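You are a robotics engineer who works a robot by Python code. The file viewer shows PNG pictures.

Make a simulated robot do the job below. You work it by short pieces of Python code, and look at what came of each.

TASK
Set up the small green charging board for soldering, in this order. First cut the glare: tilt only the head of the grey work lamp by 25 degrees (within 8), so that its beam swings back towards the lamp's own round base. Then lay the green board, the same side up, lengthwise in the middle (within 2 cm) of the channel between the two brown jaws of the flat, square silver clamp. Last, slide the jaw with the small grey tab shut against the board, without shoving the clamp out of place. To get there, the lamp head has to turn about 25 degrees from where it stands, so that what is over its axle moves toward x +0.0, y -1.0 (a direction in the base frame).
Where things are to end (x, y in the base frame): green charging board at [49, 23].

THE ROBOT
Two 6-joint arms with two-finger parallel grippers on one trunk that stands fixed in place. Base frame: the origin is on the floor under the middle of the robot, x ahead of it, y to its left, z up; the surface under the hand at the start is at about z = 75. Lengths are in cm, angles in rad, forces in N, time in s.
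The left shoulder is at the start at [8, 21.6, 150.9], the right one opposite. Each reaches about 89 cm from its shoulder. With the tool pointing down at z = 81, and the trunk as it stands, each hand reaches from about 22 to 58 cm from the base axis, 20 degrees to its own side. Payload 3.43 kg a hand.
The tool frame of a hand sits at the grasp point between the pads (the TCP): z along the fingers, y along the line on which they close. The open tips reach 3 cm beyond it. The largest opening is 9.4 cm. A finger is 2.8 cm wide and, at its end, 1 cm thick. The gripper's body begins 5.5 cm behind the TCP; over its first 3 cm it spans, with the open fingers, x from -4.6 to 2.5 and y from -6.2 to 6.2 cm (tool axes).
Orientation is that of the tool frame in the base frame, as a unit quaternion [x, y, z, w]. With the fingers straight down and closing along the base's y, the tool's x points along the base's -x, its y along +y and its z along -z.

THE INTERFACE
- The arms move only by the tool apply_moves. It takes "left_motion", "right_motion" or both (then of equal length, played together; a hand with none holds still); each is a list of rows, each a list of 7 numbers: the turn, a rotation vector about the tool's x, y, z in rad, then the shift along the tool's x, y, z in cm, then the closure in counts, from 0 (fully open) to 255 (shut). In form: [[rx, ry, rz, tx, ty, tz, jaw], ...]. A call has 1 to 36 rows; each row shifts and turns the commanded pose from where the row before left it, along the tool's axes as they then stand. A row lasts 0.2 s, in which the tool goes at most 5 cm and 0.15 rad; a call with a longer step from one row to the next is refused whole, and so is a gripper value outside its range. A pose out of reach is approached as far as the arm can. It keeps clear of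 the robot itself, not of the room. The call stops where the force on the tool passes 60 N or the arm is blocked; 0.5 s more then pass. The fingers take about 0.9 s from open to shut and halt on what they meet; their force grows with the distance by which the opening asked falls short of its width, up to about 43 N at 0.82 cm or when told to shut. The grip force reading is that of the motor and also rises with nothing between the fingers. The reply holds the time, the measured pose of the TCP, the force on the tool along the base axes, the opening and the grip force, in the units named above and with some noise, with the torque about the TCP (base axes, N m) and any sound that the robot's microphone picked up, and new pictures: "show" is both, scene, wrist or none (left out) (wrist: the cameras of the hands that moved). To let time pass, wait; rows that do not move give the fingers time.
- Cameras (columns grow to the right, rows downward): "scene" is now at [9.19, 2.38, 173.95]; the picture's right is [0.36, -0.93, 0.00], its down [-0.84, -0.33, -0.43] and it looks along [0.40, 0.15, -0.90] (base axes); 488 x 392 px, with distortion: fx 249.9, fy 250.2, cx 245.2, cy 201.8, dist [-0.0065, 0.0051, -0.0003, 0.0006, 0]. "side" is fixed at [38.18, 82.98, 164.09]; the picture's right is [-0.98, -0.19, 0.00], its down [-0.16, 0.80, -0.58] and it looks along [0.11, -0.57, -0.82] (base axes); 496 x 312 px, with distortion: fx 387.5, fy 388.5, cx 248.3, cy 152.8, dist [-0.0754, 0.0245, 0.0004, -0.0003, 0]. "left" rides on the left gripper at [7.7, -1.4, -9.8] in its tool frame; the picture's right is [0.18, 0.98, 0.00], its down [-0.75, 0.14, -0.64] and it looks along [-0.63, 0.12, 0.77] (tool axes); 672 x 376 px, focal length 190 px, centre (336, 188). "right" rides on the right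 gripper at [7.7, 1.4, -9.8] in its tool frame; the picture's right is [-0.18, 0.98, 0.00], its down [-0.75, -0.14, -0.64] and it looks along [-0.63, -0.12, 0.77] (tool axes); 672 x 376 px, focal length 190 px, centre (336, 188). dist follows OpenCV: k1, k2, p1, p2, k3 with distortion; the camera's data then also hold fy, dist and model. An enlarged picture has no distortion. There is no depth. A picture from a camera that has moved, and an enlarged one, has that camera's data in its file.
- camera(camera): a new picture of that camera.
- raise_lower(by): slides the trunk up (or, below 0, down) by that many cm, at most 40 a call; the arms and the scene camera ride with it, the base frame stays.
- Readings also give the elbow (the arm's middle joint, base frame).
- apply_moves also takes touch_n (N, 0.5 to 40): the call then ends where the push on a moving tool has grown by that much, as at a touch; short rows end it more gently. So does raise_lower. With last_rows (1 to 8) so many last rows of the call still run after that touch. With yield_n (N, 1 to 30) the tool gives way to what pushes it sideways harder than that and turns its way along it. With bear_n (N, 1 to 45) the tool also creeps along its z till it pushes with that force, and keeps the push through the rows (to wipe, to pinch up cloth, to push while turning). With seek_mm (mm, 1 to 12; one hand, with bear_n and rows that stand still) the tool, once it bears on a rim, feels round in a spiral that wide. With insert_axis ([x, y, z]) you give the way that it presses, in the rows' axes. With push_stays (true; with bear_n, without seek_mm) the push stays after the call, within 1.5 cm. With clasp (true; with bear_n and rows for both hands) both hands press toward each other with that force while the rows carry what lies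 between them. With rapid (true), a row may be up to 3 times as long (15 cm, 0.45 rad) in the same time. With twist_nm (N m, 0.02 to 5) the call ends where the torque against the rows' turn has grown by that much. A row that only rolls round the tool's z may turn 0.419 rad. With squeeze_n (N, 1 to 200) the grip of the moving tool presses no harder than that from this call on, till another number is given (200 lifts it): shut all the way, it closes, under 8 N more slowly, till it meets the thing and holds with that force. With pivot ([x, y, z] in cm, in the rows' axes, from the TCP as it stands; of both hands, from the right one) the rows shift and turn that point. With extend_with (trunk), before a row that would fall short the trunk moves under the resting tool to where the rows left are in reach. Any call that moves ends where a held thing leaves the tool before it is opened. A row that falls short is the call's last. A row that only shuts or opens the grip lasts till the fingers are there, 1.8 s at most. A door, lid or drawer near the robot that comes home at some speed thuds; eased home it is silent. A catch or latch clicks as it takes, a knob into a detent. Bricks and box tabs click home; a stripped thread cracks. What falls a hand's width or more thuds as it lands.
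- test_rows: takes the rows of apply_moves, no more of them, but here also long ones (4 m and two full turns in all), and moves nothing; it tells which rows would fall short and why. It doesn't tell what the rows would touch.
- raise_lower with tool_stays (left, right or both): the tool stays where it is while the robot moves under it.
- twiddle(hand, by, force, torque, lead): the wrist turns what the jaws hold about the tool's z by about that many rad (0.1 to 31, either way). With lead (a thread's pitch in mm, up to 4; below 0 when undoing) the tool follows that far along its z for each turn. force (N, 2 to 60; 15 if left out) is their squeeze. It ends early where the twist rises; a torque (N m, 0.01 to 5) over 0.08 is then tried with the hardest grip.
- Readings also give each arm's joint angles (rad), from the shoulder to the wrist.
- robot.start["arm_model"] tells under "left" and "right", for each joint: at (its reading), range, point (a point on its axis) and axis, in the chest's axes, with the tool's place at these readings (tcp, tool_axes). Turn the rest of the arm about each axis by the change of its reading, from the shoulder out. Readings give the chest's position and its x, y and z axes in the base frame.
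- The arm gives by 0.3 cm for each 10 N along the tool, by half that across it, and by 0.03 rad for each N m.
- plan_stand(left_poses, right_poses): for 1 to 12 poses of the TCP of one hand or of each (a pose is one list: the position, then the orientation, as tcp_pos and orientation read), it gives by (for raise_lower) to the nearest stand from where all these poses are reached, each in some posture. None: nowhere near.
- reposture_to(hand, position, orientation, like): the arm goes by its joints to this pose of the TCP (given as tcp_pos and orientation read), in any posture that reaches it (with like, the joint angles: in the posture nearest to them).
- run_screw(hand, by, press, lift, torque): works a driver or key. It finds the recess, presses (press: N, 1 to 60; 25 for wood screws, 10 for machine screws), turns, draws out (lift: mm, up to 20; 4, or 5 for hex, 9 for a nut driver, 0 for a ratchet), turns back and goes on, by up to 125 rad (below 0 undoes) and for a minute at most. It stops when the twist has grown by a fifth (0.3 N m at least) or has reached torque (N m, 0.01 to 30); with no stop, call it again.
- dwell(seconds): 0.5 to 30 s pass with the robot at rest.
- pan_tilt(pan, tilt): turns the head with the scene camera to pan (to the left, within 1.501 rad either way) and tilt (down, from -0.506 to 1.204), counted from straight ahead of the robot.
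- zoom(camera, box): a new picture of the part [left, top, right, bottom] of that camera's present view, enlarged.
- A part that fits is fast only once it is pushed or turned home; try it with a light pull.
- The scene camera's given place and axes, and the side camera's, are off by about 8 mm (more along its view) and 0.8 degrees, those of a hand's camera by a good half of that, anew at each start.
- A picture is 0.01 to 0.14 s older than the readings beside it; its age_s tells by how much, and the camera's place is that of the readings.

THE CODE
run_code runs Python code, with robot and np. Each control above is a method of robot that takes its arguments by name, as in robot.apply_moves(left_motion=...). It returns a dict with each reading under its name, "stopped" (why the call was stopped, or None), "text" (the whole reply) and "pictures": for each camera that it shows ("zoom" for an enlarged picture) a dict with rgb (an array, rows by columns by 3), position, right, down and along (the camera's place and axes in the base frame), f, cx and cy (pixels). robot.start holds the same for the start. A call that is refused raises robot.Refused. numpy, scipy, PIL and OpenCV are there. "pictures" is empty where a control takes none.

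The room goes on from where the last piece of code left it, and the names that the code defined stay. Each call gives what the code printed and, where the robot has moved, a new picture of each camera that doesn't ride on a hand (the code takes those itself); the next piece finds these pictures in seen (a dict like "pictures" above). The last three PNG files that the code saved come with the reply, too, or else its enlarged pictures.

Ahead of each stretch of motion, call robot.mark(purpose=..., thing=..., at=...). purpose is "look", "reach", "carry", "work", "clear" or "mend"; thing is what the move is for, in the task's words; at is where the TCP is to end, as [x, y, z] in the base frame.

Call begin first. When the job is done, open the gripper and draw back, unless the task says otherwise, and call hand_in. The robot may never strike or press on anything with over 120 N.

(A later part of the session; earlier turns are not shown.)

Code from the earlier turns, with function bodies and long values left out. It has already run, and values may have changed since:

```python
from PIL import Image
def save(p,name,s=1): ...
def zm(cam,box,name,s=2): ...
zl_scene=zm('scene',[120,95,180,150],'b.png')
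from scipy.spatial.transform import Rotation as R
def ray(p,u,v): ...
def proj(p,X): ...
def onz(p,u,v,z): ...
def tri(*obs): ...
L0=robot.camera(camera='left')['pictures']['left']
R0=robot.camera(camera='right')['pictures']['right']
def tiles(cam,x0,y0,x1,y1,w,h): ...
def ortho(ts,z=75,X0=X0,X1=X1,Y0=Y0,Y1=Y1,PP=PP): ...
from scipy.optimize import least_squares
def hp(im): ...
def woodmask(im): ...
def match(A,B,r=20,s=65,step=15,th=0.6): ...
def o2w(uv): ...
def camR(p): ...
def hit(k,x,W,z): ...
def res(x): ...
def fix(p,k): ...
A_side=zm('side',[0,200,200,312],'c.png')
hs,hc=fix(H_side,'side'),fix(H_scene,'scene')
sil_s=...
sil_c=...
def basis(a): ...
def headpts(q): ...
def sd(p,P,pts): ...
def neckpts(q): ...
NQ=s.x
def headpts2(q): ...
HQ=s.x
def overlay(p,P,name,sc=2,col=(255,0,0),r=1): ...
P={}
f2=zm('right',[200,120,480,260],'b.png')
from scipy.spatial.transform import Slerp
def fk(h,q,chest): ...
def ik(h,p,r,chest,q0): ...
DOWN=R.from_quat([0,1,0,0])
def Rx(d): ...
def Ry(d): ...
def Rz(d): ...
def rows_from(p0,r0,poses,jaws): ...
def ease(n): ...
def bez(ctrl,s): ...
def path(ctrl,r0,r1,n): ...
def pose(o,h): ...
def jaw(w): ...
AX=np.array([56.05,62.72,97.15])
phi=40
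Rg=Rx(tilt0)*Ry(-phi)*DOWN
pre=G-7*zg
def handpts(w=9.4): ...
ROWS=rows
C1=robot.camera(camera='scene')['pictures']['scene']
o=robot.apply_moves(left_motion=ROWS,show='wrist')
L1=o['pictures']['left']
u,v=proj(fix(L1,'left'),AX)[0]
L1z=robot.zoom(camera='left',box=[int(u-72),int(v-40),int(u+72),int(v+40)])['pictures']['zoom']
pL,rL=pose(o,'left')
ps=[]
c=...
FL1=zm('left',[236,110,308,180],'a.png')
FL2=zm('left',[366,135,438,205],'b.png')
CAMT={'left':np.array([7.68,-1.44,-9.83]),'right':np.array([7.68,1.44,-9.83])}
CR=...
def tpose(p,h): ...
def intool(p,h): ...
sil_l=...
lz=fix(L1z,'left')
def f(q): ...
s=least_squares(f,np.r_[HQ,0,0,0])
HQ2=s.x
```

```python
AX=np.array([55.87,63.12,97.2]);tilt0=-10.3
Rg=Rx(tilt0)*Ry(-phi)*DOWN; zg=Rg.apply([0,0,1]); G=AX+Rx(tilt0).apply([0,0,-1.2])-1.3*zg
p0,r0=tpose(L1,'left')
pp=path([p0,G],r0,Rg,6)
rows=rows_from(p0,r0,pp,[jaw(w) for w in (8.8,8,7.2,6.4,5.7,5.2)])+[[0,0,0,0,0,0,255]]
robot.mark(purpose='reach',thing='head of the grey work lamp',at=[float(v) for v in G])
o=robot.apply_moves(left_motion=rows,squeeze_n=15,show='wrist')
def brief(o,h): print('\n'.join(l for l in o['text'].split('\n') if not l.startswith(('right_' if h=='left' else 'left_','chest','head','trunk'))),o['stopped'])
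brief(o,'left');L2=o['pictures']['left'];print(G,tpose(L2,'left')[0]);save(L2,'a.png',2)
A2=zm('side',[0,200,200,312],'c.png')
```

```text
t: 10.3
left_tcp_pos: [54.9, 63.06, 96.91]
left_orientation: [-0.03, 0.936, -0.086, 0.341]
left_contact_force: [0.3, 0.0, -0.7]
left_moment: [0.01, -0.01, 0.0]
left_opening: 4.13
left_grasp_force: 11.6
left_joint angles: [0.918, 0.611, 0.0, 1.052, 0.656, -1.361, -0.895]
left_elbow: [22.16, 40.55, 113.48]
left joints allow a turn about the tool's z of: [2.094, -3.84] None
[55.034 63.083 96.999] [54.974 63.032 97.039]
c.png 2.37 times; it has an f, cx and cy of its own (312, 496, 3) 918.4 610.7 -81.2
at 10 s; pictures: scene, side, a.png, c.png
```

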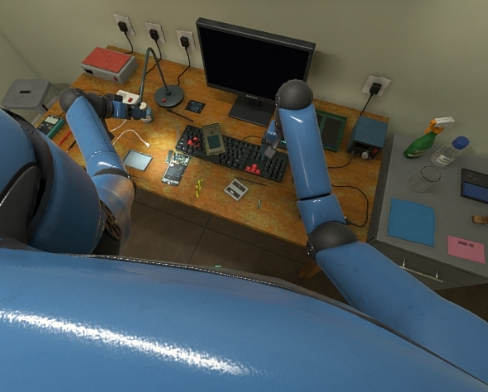

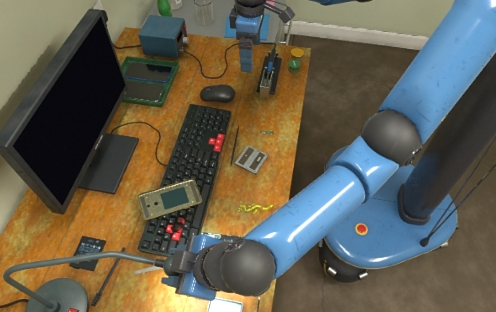

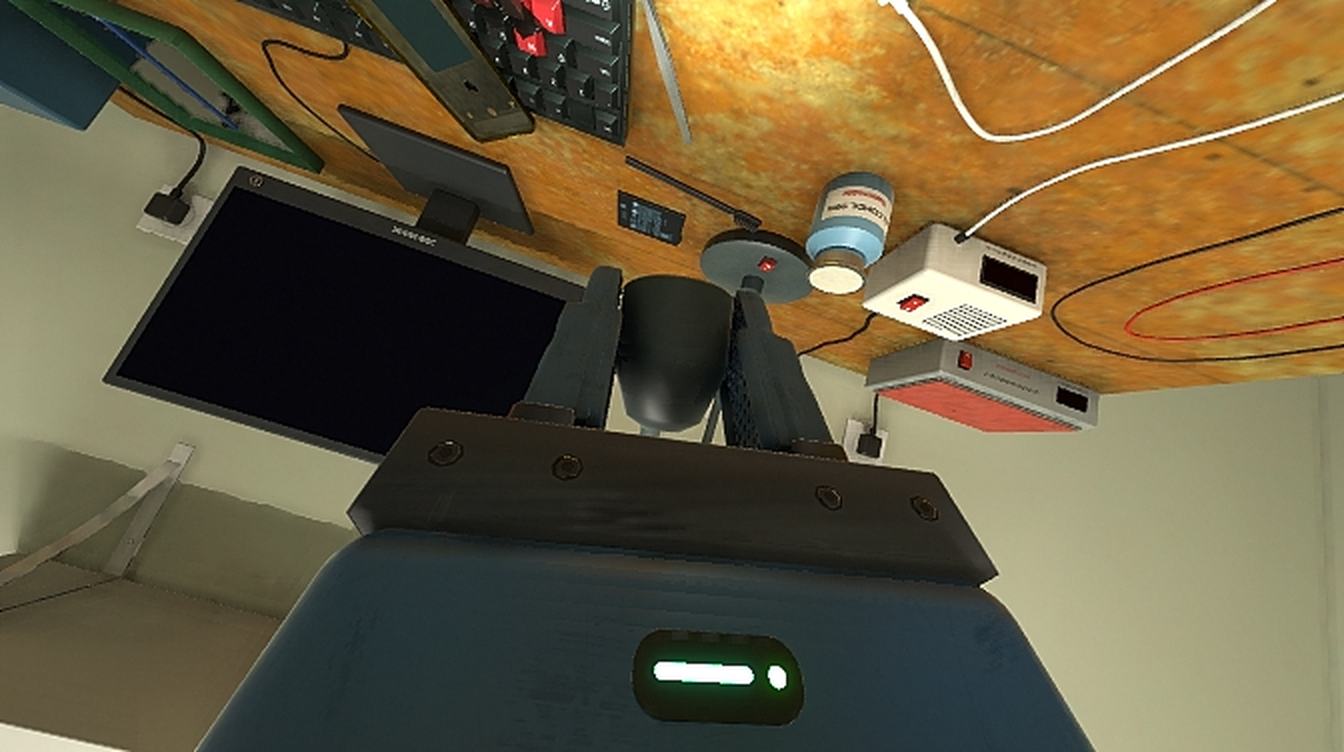

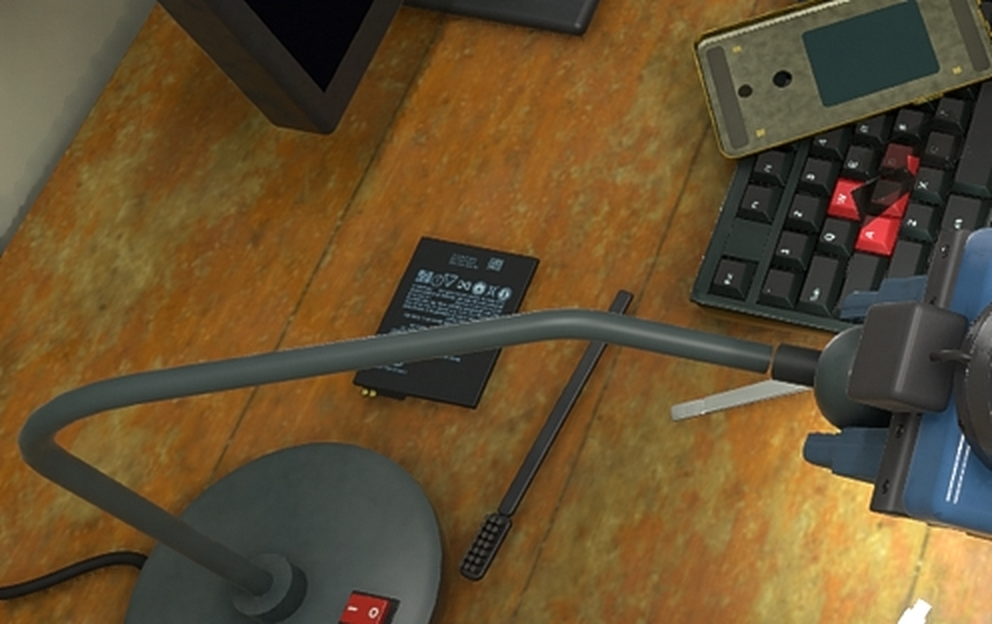

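```python
p0,r0=tpose(L2,'left')
pp=[(AX+Rx(25.5*s).apply(p0-AX),Rx(25.5*s)*r0) for s in ease(9)]
robot.mark(purpose='work',thing='head of the grey work lamp',at=[float(v) for v in pp[-1][0]])
o=robot.apply_moves(left_motion=rows_from(p0,r0,pp,255),show='wrist')
brief(o,'left');L3=o['pictures']['left'];p1,r1=tpose(L3,'left');print(p1,np.degrees((r1*r0.inv()).as_rotvec()))
Image.fromarray(np.hstack([L2['rgb'][110:240,270:410],L3['rgb'][110:240,270:410]]).astype(np.uint8)).resize((1400,650),Image.LANCZOS).save('a.png')
A3=zm('side',[0,200,200,312],'c.png')
```

```text
t: 12.5
left_tcp_pos: [54.99, 63.05, 97.03]
left_orientation: [0.046, 0.932, 0.124, 0.338]
left_contact_force: [-0.6, -0.1, 2.7]
left_moment: [-0.03, -0.01, 0.06]
left_opening: 4.09
left_grasp_force: 12.9
left_joint angles: [0.836, 0.436, 0.0, 1.333, 0.386, -1.138, -0.983]
left_elbow: [20.43, 35.43, 109.53]
left joints allow a turn about the tool's z of: [1.92, -3.84] None
[55.071 63.164 97.069] [25.658  0.109 -0.094]
c.png 2.37 times; it has an f, cx and cy of its own (312, 496, 3) 918.4 610.7 -81.2
at 13 s; pictures: scene, side, a.png, c.png
```

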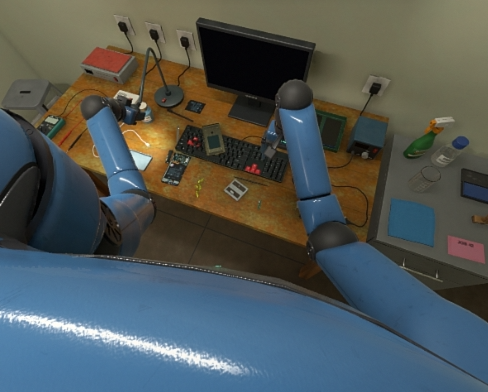

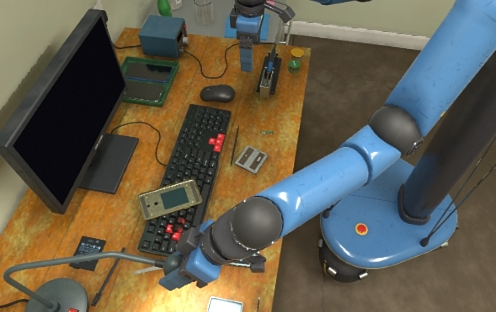

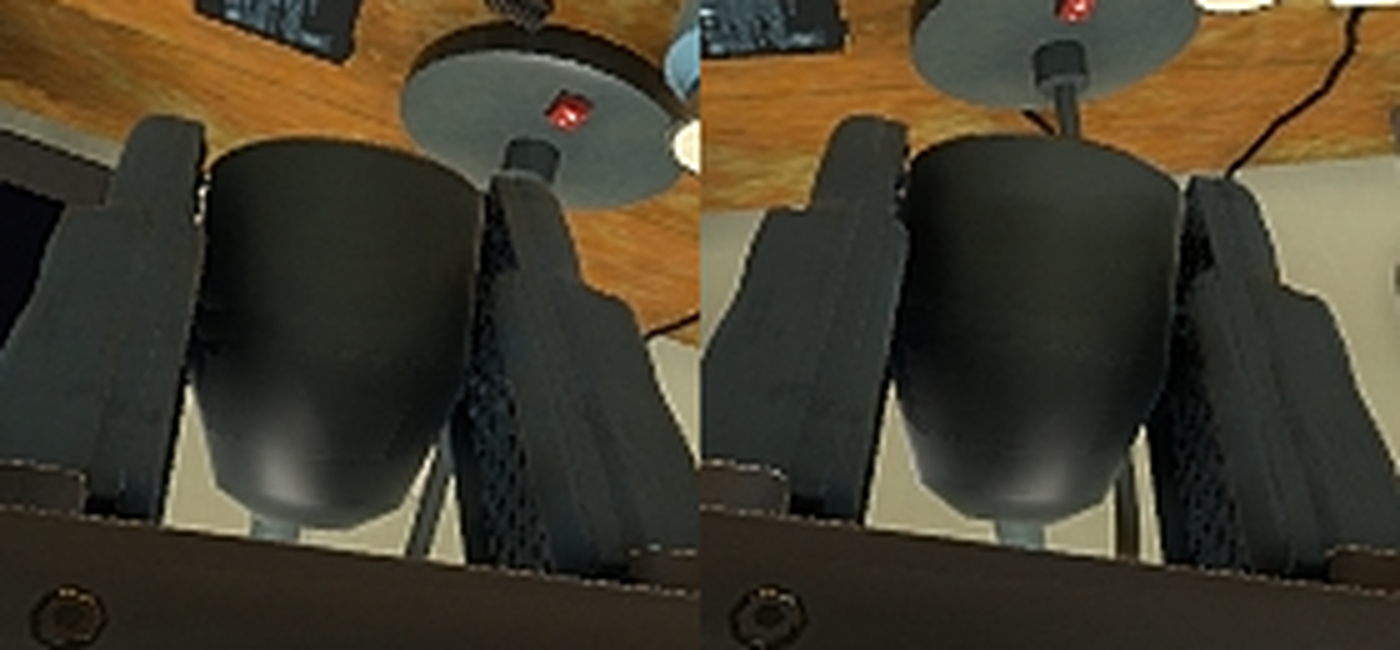

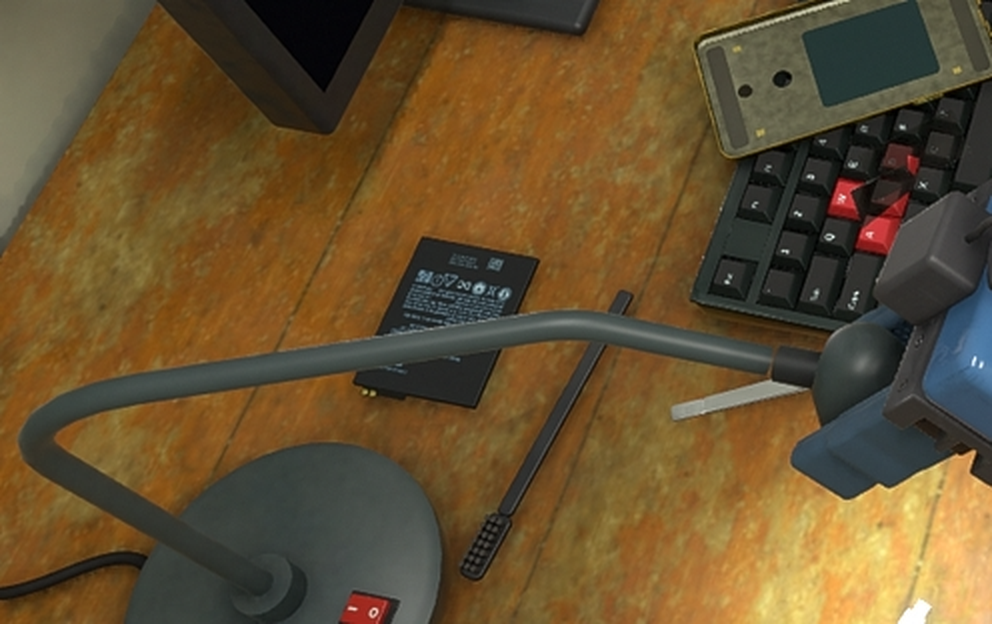

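```python
p0,r0=tpose(L3,'left');zt=r0.apply([0,0,1]);end=np.array([43,59,107.5])
pp=path([p0,p0-9*zt,end],r0,r0,7)
rows=[[0,0,0,0,0,0,jaw(6.5)]]+rows_from(p0,r0,pp,[jaw(w) for w in(7.5,8.5,9.4,9.4,9.4,9.4,9.4)])
robot.mark(purpose='clear',thing='head of the grey work lamp',at=[float(v) for v in end])
o=robot.apply_moves(left_motion=rows,show='wrist');brief(o,'left');L4=o['pictures']['left']
def headrot(deg,sh=np.zeros(3)):
    c=np.array([HQ2[0],HQ2[1],97.15]);return c+Rx(deg).apply(headpts2(HQ2)-c)+sh
u,v=proj(fix(L4,'left'),AX)[0]
L4z=robot.zoom(camera='left',box=[int(u-56),int(v-32),int(u+56),int(v+32)])['pictures']['zoom']
overlay(fix(L4z,'left'),headrot(25,HQ2[11:14]),'a.png')
H_side2=robot.zoom(camera='side',box=[140,248,200,286])['pictures']['zoom'];overlay(fix(H_side2,'side'),headrot(25),'b.png')
```

```text
t: 15.0
left_tcp_pos: [43.08, 58.8, 107.24]
left_orientation: [0.047, 0.932, 0.125, 0.338]
left_contact_force: [1.0, -0.2, -0.5]
left_moment: [-0.04, 0.02, 0.0]
left_opening: 9.37
left_grasp_force: 0.0
left_joint angles: [0.984, 0.232, 0.0, 1.976, 0.436, -1.592, -0.934]
left_elbow: [14.6, 31.5, 106.53]
left joints allow a turn about the tool's z of: [1.92, -3.84] None
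at 15 s; pictures: scene, side, a.png, b.png
```

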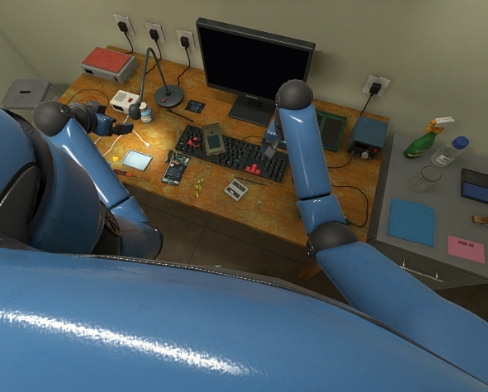

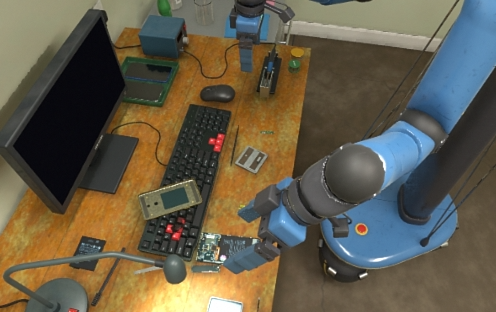

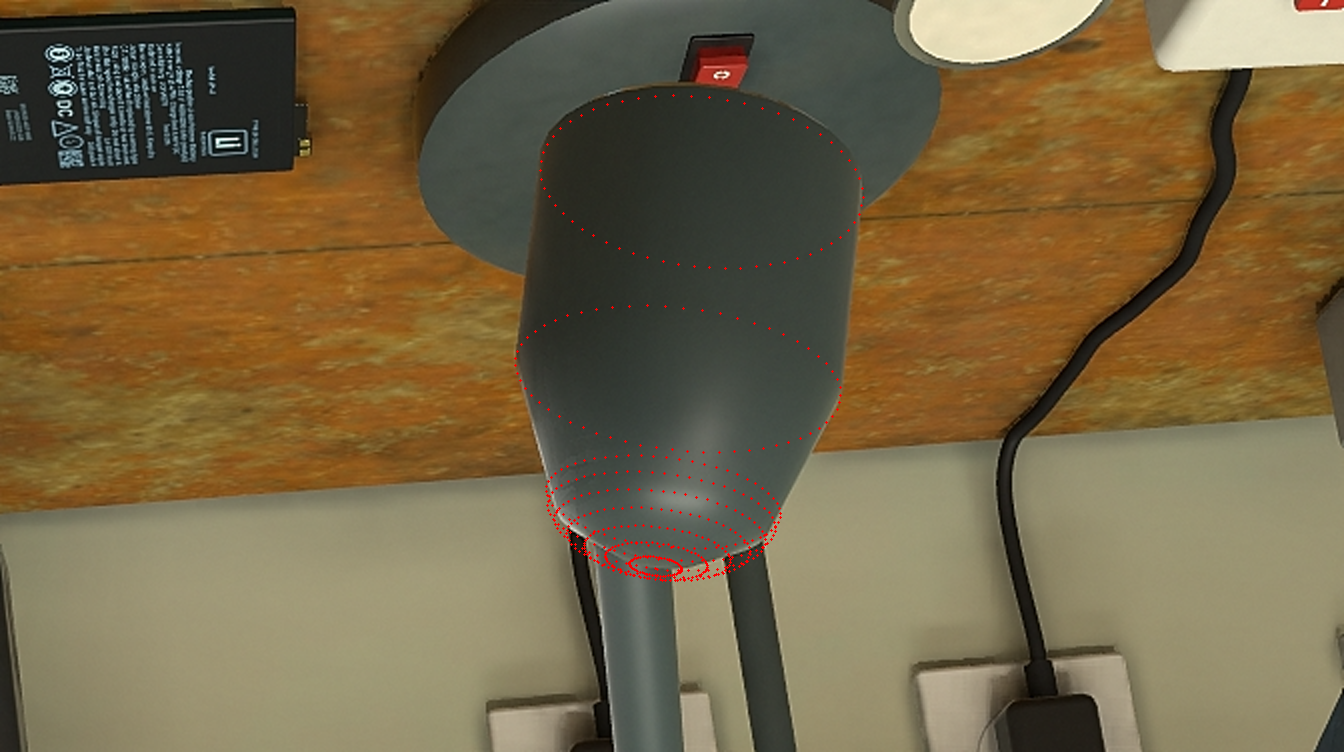

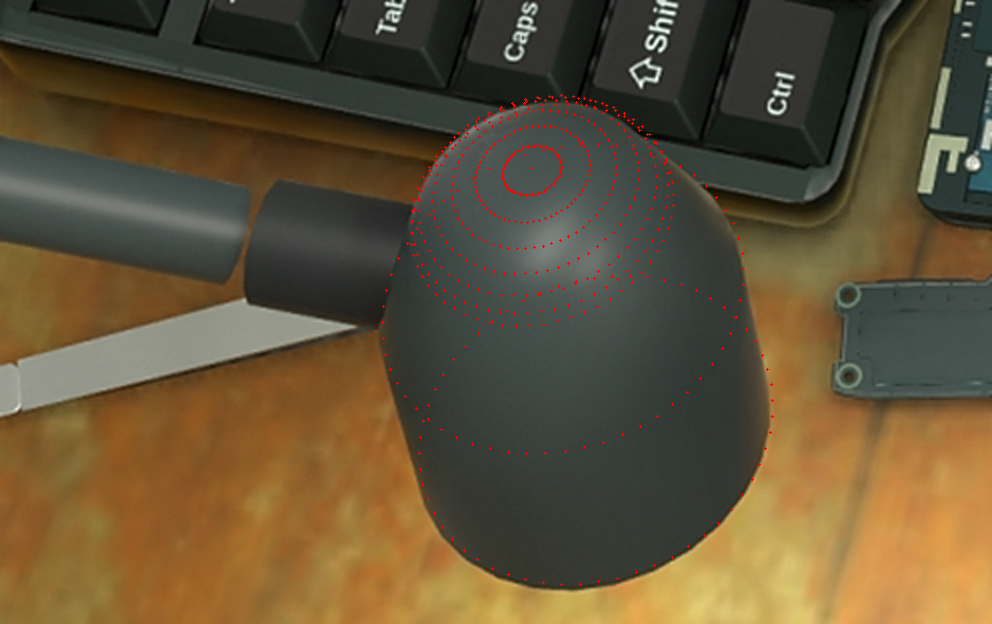

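```python
B=np.array([46.8,12.55,75.3])
robot.mark(purpose='reach',thing='small green charging board',at=[46.8,12.55,78.3])
o=robot.raise_lower(by=-14);brief(o,'right')
R1=robot.camera(camera='right')['pictures']['right'];p0,r0=tpose(R1,'right');print(p0)
def zat(cam,X,hw,name=None,pic=None):
    pic=robot.camera(camera=cam)['pictures'][cam];u,v=proj(fix(pic,cam),X)[0];H,W=pic['rgb'].shape[:2];hh=hw*H/W
    u=np.clip(u,hw,W-hw);v=np.clip(v,hh,H-hh)
    z=robot.zoom(camera=cam,box=[int(u-hw),int(v-hh),int(u+hw),int(v+hh)])['pictures']['zoom']
    if name: save(z,name,2)
    return z
R1b=zat('right',B,70);R1c=zat('right',[49.6,23.1,76.2],90)
PTS=np.array(list(P.values()))
overlay(fix(R1b,'right'),PTS,'a.png',r=2);overlay(fix(R1c,'right'),PTS,'b.png',r=2)
```

```text
t: 17.3
right_tcp_pos: [52.52, 8.64, 88.53]
right_orientation: [0.0, 1.0, 0.0, 0.001]
right_contact_force: [0.3, 0.3, -0.4]
right_moment: [-0.02, -0.02, 0.0]
right_opening: 9.37
right_grasp_force: 0.1
right_joint angles: [-0.597, 0.597, 0.0, 1.41, 0.0, -2.005, 0.597]
right_elbow: [27.5, -8.33, 98.78] None
[52.311  8.709 88.373]
at 17 s; pictures: scene, side, a.png, b.png
```

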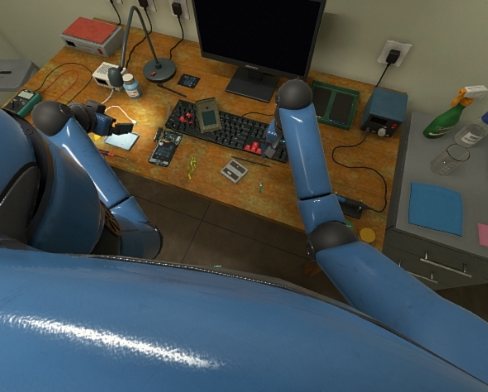

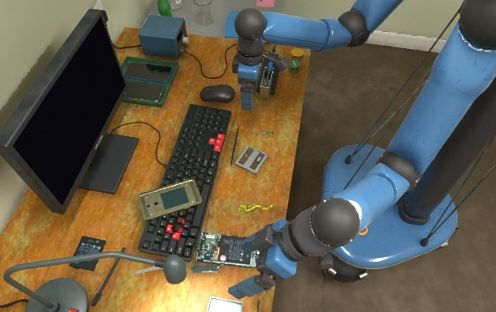

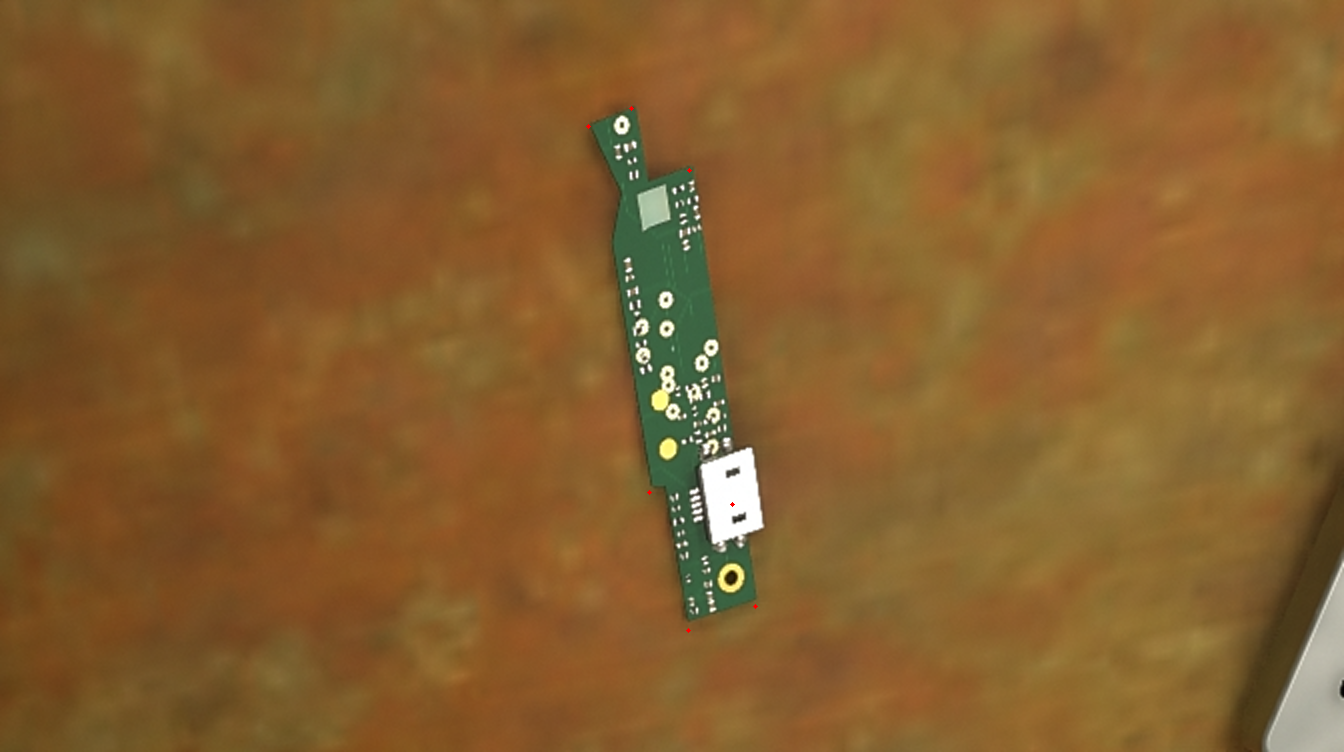

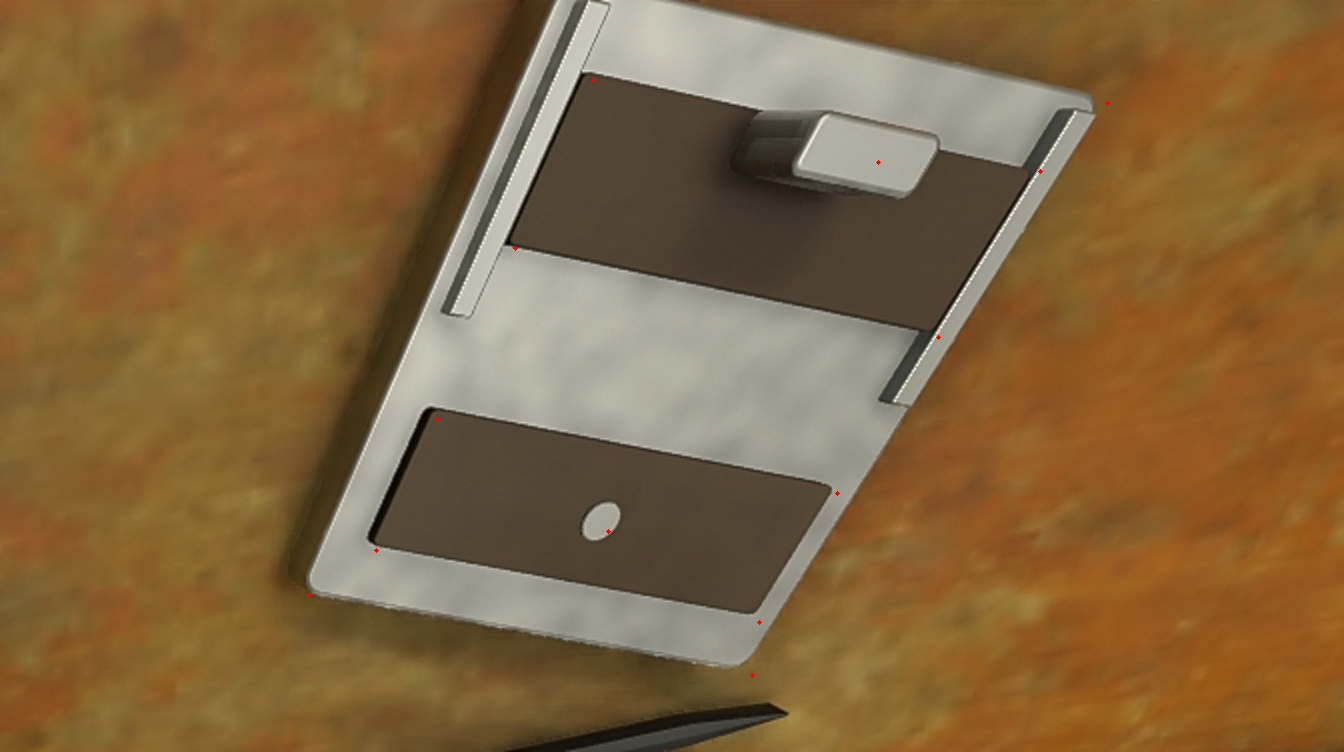

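```python
FR1=zm('right',[240,145,312,215],'a.png');FR2=zm('right',[370,122,442,192],'b.png')
for p,uv in ((f2,(367,230)),(f2,(971,127)),(f2,(426,357)),(f2,(963,280))):
    print(onz(intool(p,'right'),uv[0]/2,uv[1]/2,3.0))
# hole and rivet from the two heights of the right camera
for X,uv,pz in (([48.743,12.981,75.403],(731,577),R1b),(P['rivet'],(601,521),R1c)):
    for z in (-0.3,0): print(onz(fix(pz,'right'),uv[0]/2,uv[1]/2,X[2]+z))
```

```text
a.png 5.37 times; it has an f, cx and cy of its own (376, 672, 3) 1020.8 658.3 231.0
b.png 5.37 times; it has an f, cx and cy of its own (376, 672, 3) 1020.8 -40.0 354.5
[ 1.144 -4.74   3.   ]
[1.198 4.871 3.   ]
[-1.577 -4.697  3.   ]
[-1.608  4.837  3.   ]
[48.723 13.03  75.103]
[48.666 12.99  75.403]
[51.234 22.604 76.098]
[51.141 22.433 76.398]
at 17 s; pictures: a.png, b.png
```

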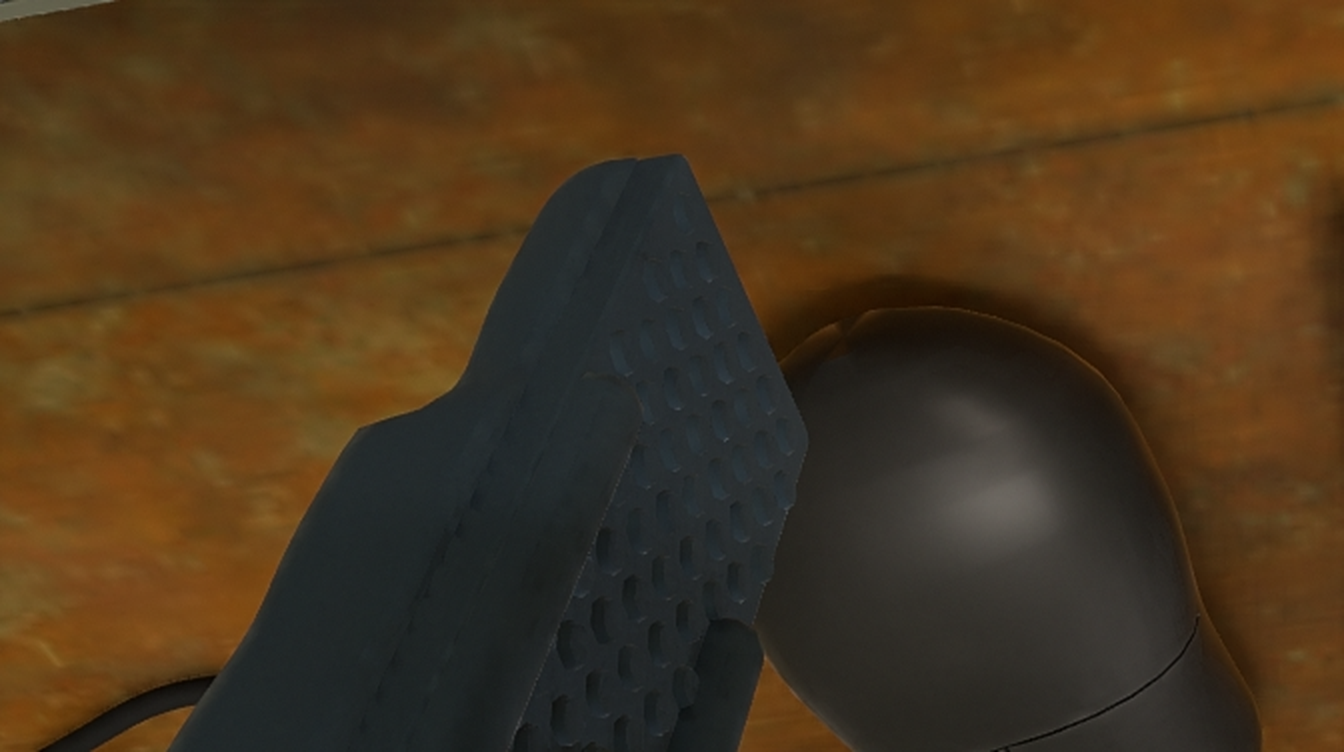

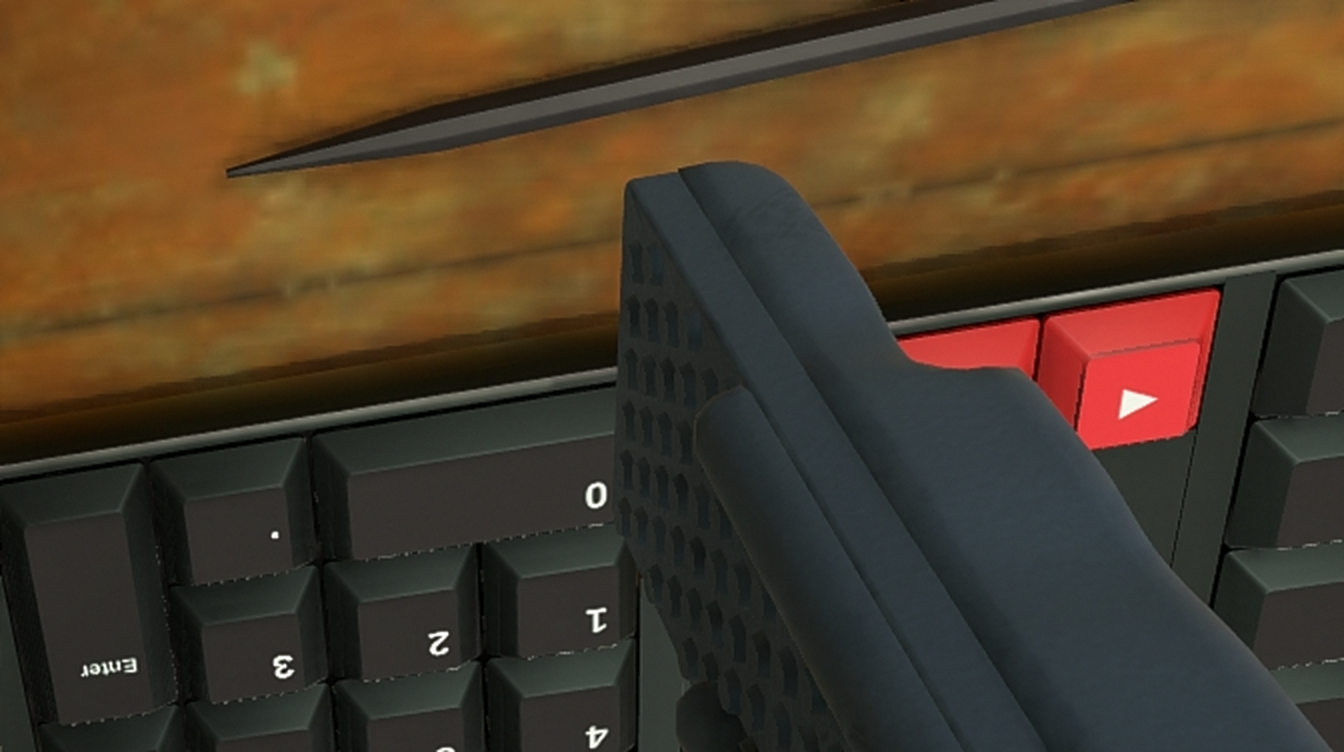

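```python
Rb=Rz(6.3)*DOWN;tgt=np.array([46.6,12.5,79.1])
pp=path([p0,tgt+[0,0,5],tgt],r0,Rb,7)
rows=rows_from(p0,r0,pp,[jaw(w) for w in np.linspace(8,2.4,5)]+[jaw(2.4)]*2)
print(robot.test_rows(right_motion=rows)['text'])
o=robot.apply_moves(right_motion=rows,show='wrist');brief(o,'right');R2=o['pictures']['right'];print(tpose(R2,'right')[0],(tpose(R2,'right')[1]*DOWN.inv()).as_rotvec(degrees=True))
R2b=zat('right',B,70);overlay(fix(R2b,'right'),PTS-[0,0,0.27],'a.png',r=2)
S2=zat('side',[48,16,76],40,'b.png')
```

```text
every row is in reach
t: 19.0
right_tcp_pos: [46.75, 12.52, 79.09]
right_orientation: [-0.053, 0.999, -0.002, -0.002]
right_contact_force: [0.9, 1.0, -0.4]
right_moment: [0.0, 0.01, 0.02]
right_opening: 2.38
right_grasp_force: 0.1
right_joint angles: [-0.723, 0.478, 0.0, 1.311, 0.0, -1.792, 0.616]
right_elbow: [23.12, -8.37, 96.27]
right joints allow a turn about the tool's z of: [2.269, -3.491] None
[46.756 12.701 79.059] [-0.191  0.033  6.096]
at 19 s; pictures: scene, side, a.png, b.png
```

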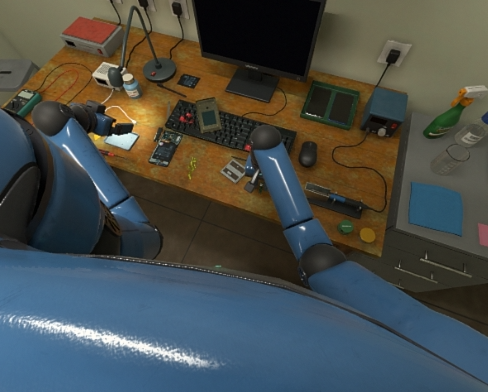

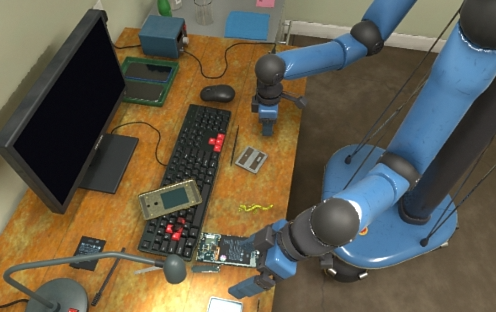

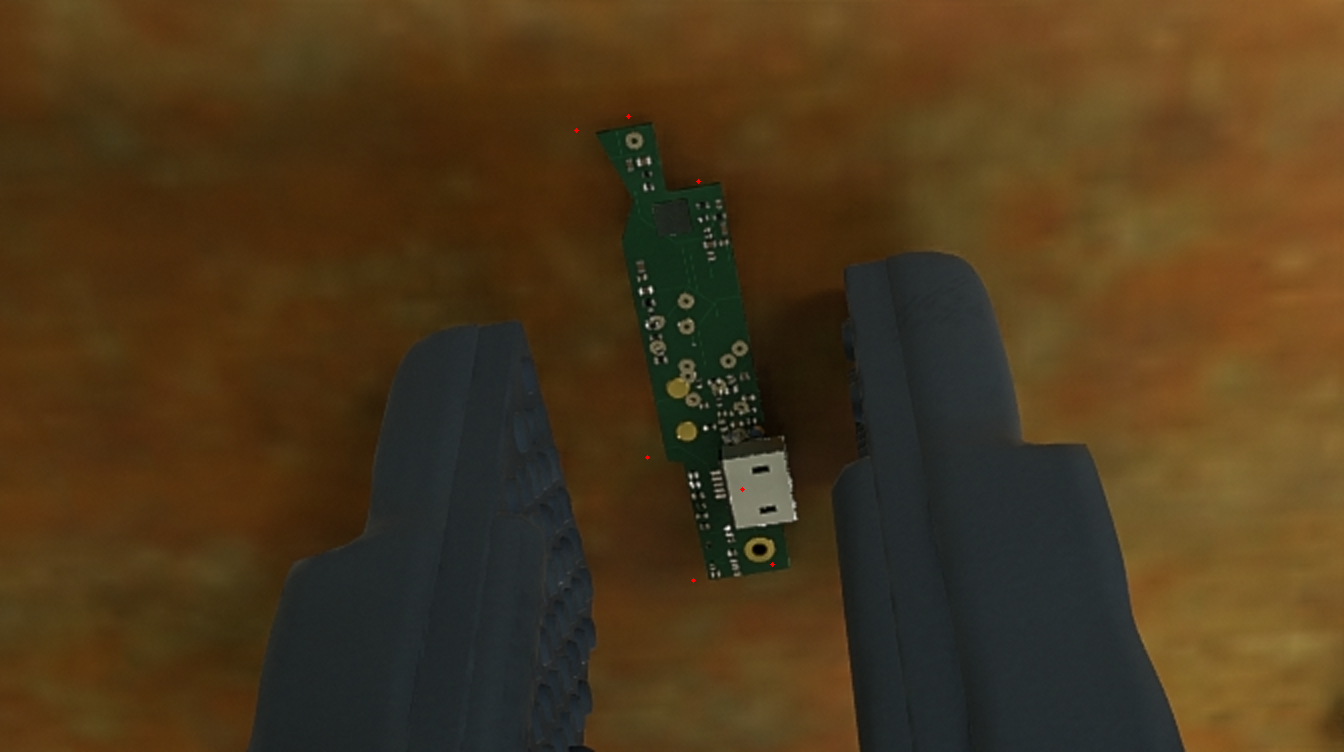

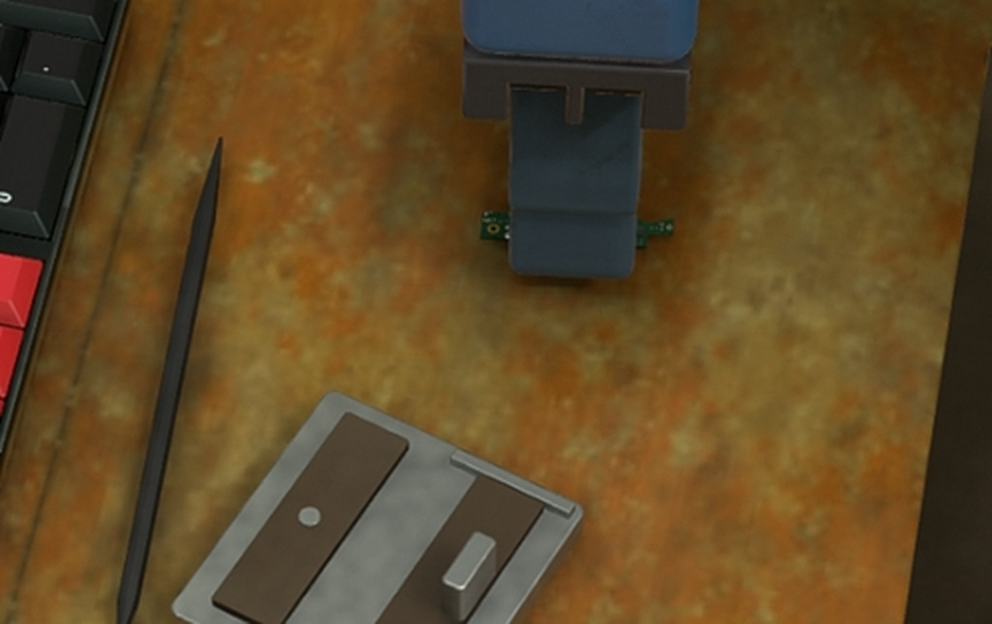

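```python
it=intool(R2b,'right')
print('tips',onz(it,523/2,322/2,3),onz(it,845/2,267/2,3))
uvs={'c4':(597,133),'c5':(653,125),'c3':(721,185),'c2':(790,568),'c1':(709,579),'step':(667,461),'sh':(623,239)}
for z in (3.7,3.9,4.1):
    Q={k:onz(it,u/2,v/2,z) for k,(u,v) in uvs.items()};print(z,np.linalg.norm(Q['c4']-Q['c1']),Q)
it1=intool(R1b,'right')
for z in (13.0,13.3):print(np.linalg.norm(onz(it1,590/2,125/2,z)-onz(it1,688/2,621/2,z)))
print(np.linalg.norm(P['c4']-P['c1']))
```

```text
tips [ 1.139 -1.201  3.   ] [1.155 1.367 3.   ]
3.7 4.433874665408922 {'c4': array([ 2.273, -0.385,  3.7  ]), 'c5': array([2.258, 0.056, 3.7  ]), 'c3': array([1.674, 0.492, 3.7  ]), 'c2': array([-2.168,  0.492,  3.7  ]), 'c1': array([-2.159, -0.267,  3.7  ]), 'step': array([-0.807, -0.41 ,  3.7  ]), 'sh': array([ 1.357, -0.365,  3.7  ])}
3.9 4.499311992205418 {'c4': array([ 2.19, -0.41,  3.9 ]), 'c5': array([2.175, 0.037, 3.9  ]), 'c3': array([1.581, 0.48 , 3.9  ]), 'c2': array([-2.317,  0.479,  3.9  ]), 'c1': array([-2.308, -0.29 ,  3.9  ]), 'step': array([-0.936, -0.435,  3.9  ]), 'sh': array([ 1.26, -0.39,  3.9 ])}
4.1 4.564749319001912 {'c4': array([ 2.106, -0.435,  4.1  ]), 'c5': array([2.091, 0.018, 4.1  ]), 'c3': array([1.489, 0.467, 4.1  ]), 'c2': array([-2.466,  0.467,  4.1  ]), 'c1': array([-2.457, -0.314,  4.1  ]), 'step': array([-1.065, -0.461,  4.1  ]), 'sh': array([ 1.163, -0.415,  4.1  ])}
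4.4591349596731495
4.517675547777322
4.537378692279757
at 19 s; pictures: none, as the robot has not moved
```

```python
j=jaw(2.0)
rows=[[0,0,0,0,-0.02,0.3,j],[0,0,0,0,-0.02,0.3,j],[0,0,0,0,0,0.15,j]]+[[0,0,0,0,0,0.08,j]]*9
o=robot.apply_moves(right_motion=rows,touch_n=2.5,squeeze_n=10,show='wrist');brief(o,'right');R3=o['pictures']['right'];print(tpose(R3,'right')[0])
R3b=zat('right',B,70,'a.png')
```

```text
t: 21.9
right_tcp_pos: [46.82, 12.56, 78.15]
right_orientation: [-0.053, 0.999, -0.001, -0.002]
right_contact_force: [0.4, -0.5, 1.0]
right_moment: [0.06, -0.03, 0.03]
right_opening: 2.14
right_grasp_force: 0.0
right_joint angles: [-0.721, 0.473, 0.0, 1.283, 0.0, -1.761, 0.614]
right_elbow: [23.04, -8.68, 96.55]
right joints allow a turn about the tool's z of: [2.269, -3.491]
stopped in row 12 (right hand): the force on the tool changed by as much as was asked; the commanded pose now lies on the row's line, as far along as the tool got stopped in row 12 (right hand): the force on the tool changed by as much as was asked; the commanded pose now lies on the row's line, as far along as the tool got
[46.578 12.474 77.9  ]
at 22 s; pictures: scene, side, a.png
```

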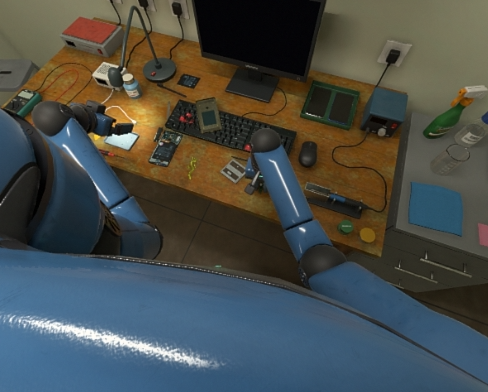

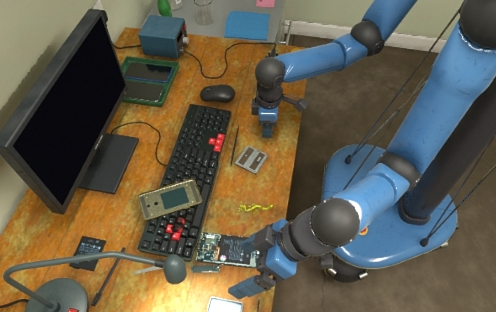

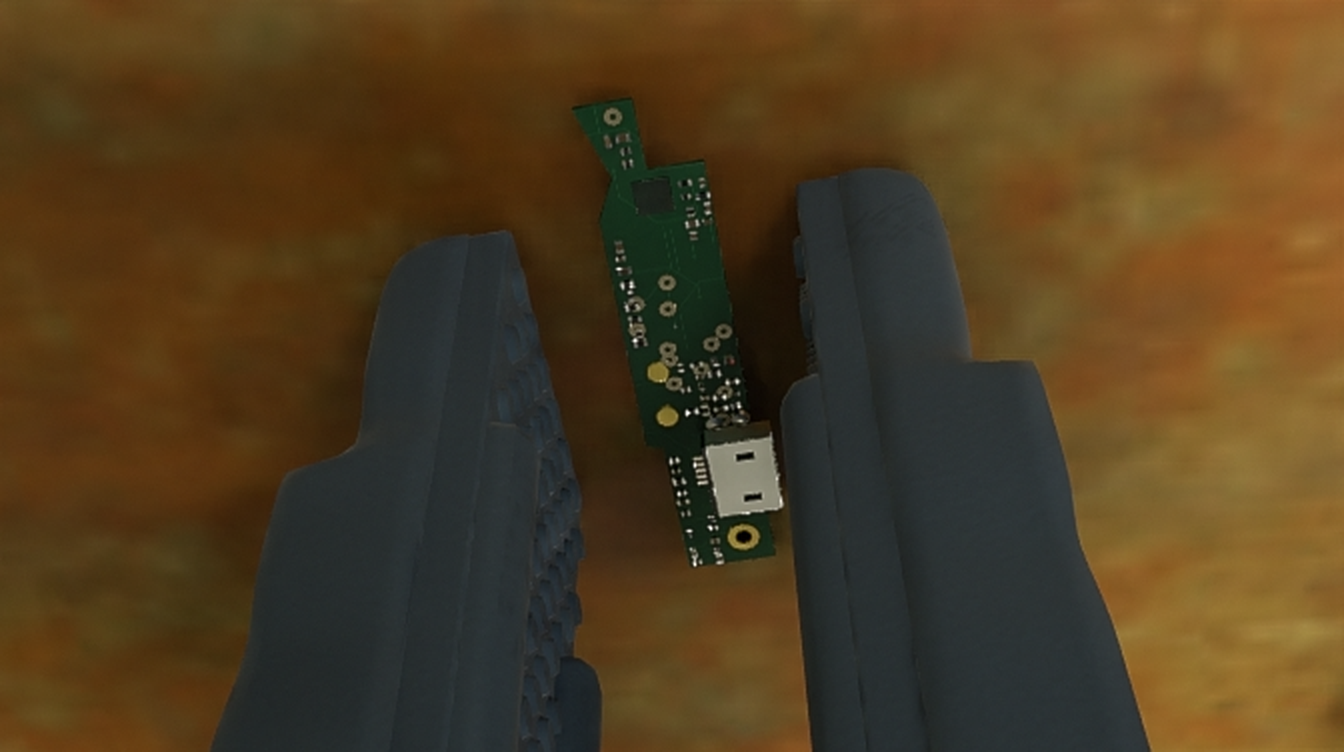

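```python
o=robot.apply_moves(right_motion=[[0,0,0,0,0,0,255]],squeeze_n=10,show='wrist');brief(o,'right');R4=o['pictures']['right'];print(tpose(R4,'right')[0])
BOX=[266,120,406,198]
R4b=zm('right',BOX,'a.png')
```

```text
t: 23.2
right_tcp_pos: [46.75, 12.6, 77.99]
right_orientation: [-0.053, 0.999, 0.0, -0.002]
right_contact_force: [0.1, 0.8, 1.9]
right_mean force: [0.01, 0.1, 0.82]
right_moment: [0.0, -0.01, 0.0]
right_opening: 0.89
right_grasp_force: 24.9
right_joint angles: [-0.721, 0.471, 0.0, 1.286, 0.002, -1.761, 0.616]
right_elbow: [22.77, -8.53, 96.22]
right joints allow a turn about the tool's z of: [2.269, -3.491] None
[46.665 12.515 77.946]
a.png 4.80 times; it has an f, cx and cy of its own (376, 672, 3) 912.2 336.0 327.2
at 23 s; pictures: scene, side, a.png
```

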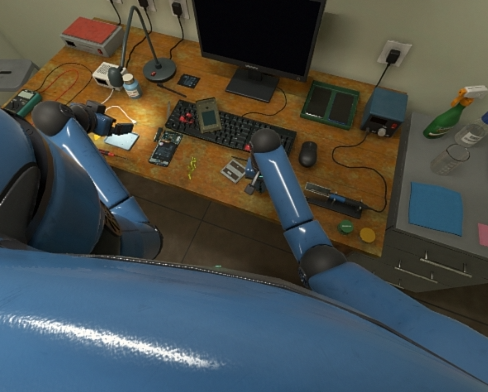

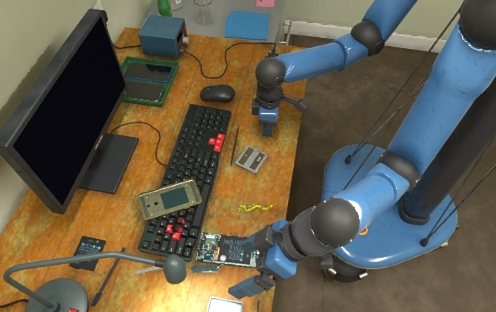

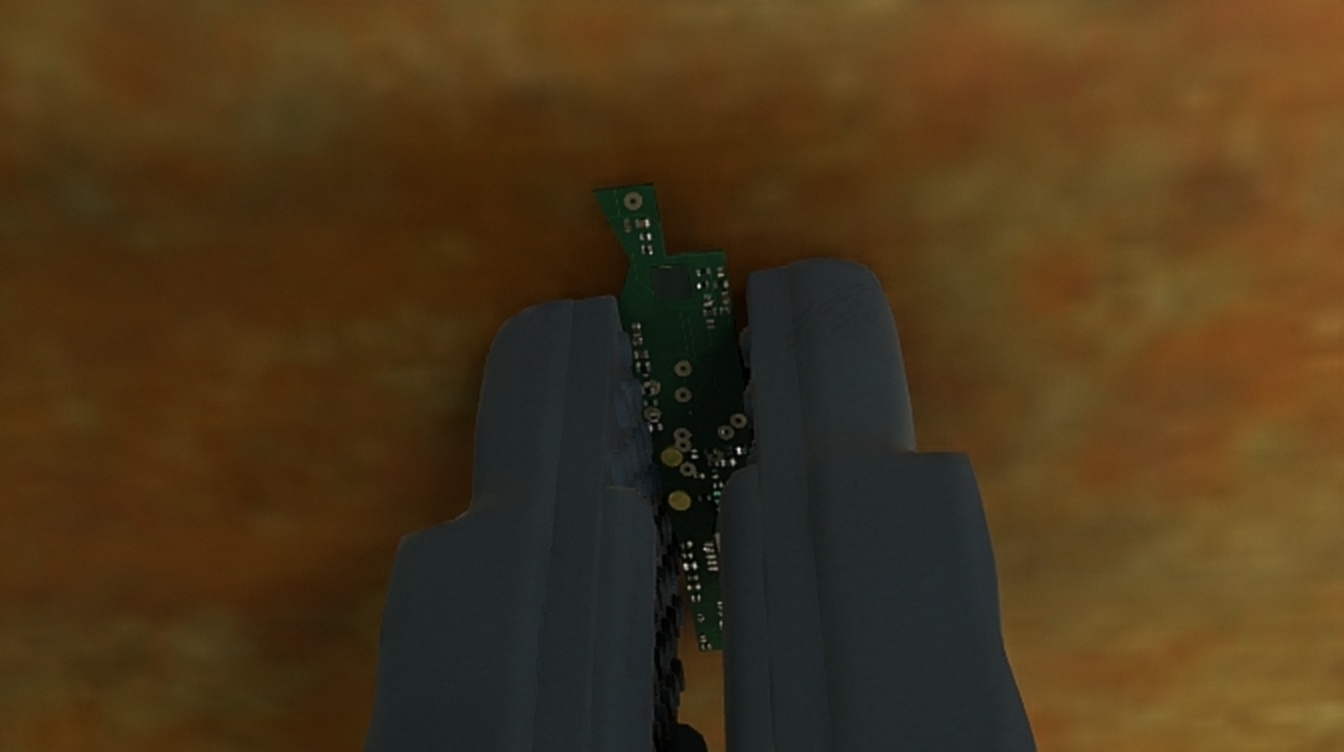

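```python
p0=np.array([46.7,12.55,78.0]);r0=pose(o,'right')[1]
Rc=Rz(70.7)*DOWN;nrm=Rz(70.7).apply([0,-1,0]);CH=np.array([49.55,23.15,0])
tgt=CH+0.15*nrm+[0,0,80.6]
pp=path([p0,p0+[0,0,5.5],tgt+[0,-0.5,3.0],tgt],r0,Rc,14)
# hold the turn back a little until the board is off the desk
sl=Slerp([0,1],R.concatenate([r0,Rc]));e=np.r_[0,ease(12),1];pp=[(p,sl(min(1,s))) for (p,_),s in zip(pp,e)]
rows=rows_from(p0,r0,pp,255);t=robot.test_rows(right_motion=rows);print(t['text'])
assert 'every row' in t['text']
robot.mark(purpose='carry',thing='small green charging board',at=[float(tgt[0]),float(tgt[1]),79.0])
o=robot.apply_moves(right_motion=rows,show='wrist');brief(o,'right');R5=o['pictures']['right'];print(tpose(R5,'right')[0])
R5b=zm('right',[256,95,416,185],'a.png');S5=zat('side',[49.5,23,76.5],30,'b.png')
```

```text
every row is in reach
t: 26.3
right_tcp_pos: [49.72, 23.07, 80.5]
right_orientation: [-0.58, 0.815, -0.001, -0.001]
right_contact_force: [0.1, 0.4, -0.6]
right_moment: [-0.01, 0.0, -0.02]
right_opening: 0.89
right_grasp_force: 24.6
right_joint angles: [-0.82, 0.834, 0.0, 0.723, -0.002, -1.557, -0.417]
right_elbow: [28.08, -0.04, 105.17]
right joints allow a turn about the tool's z of: [3.316, -2.443] None
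[49.457 23.113 80.467]
a.png 4.18 times; it has an f, cx and cy of its own (376, 672, 3) 793.9 336.0 388.5
at 26 s; pictures: scene, side, a.png, b.png
```

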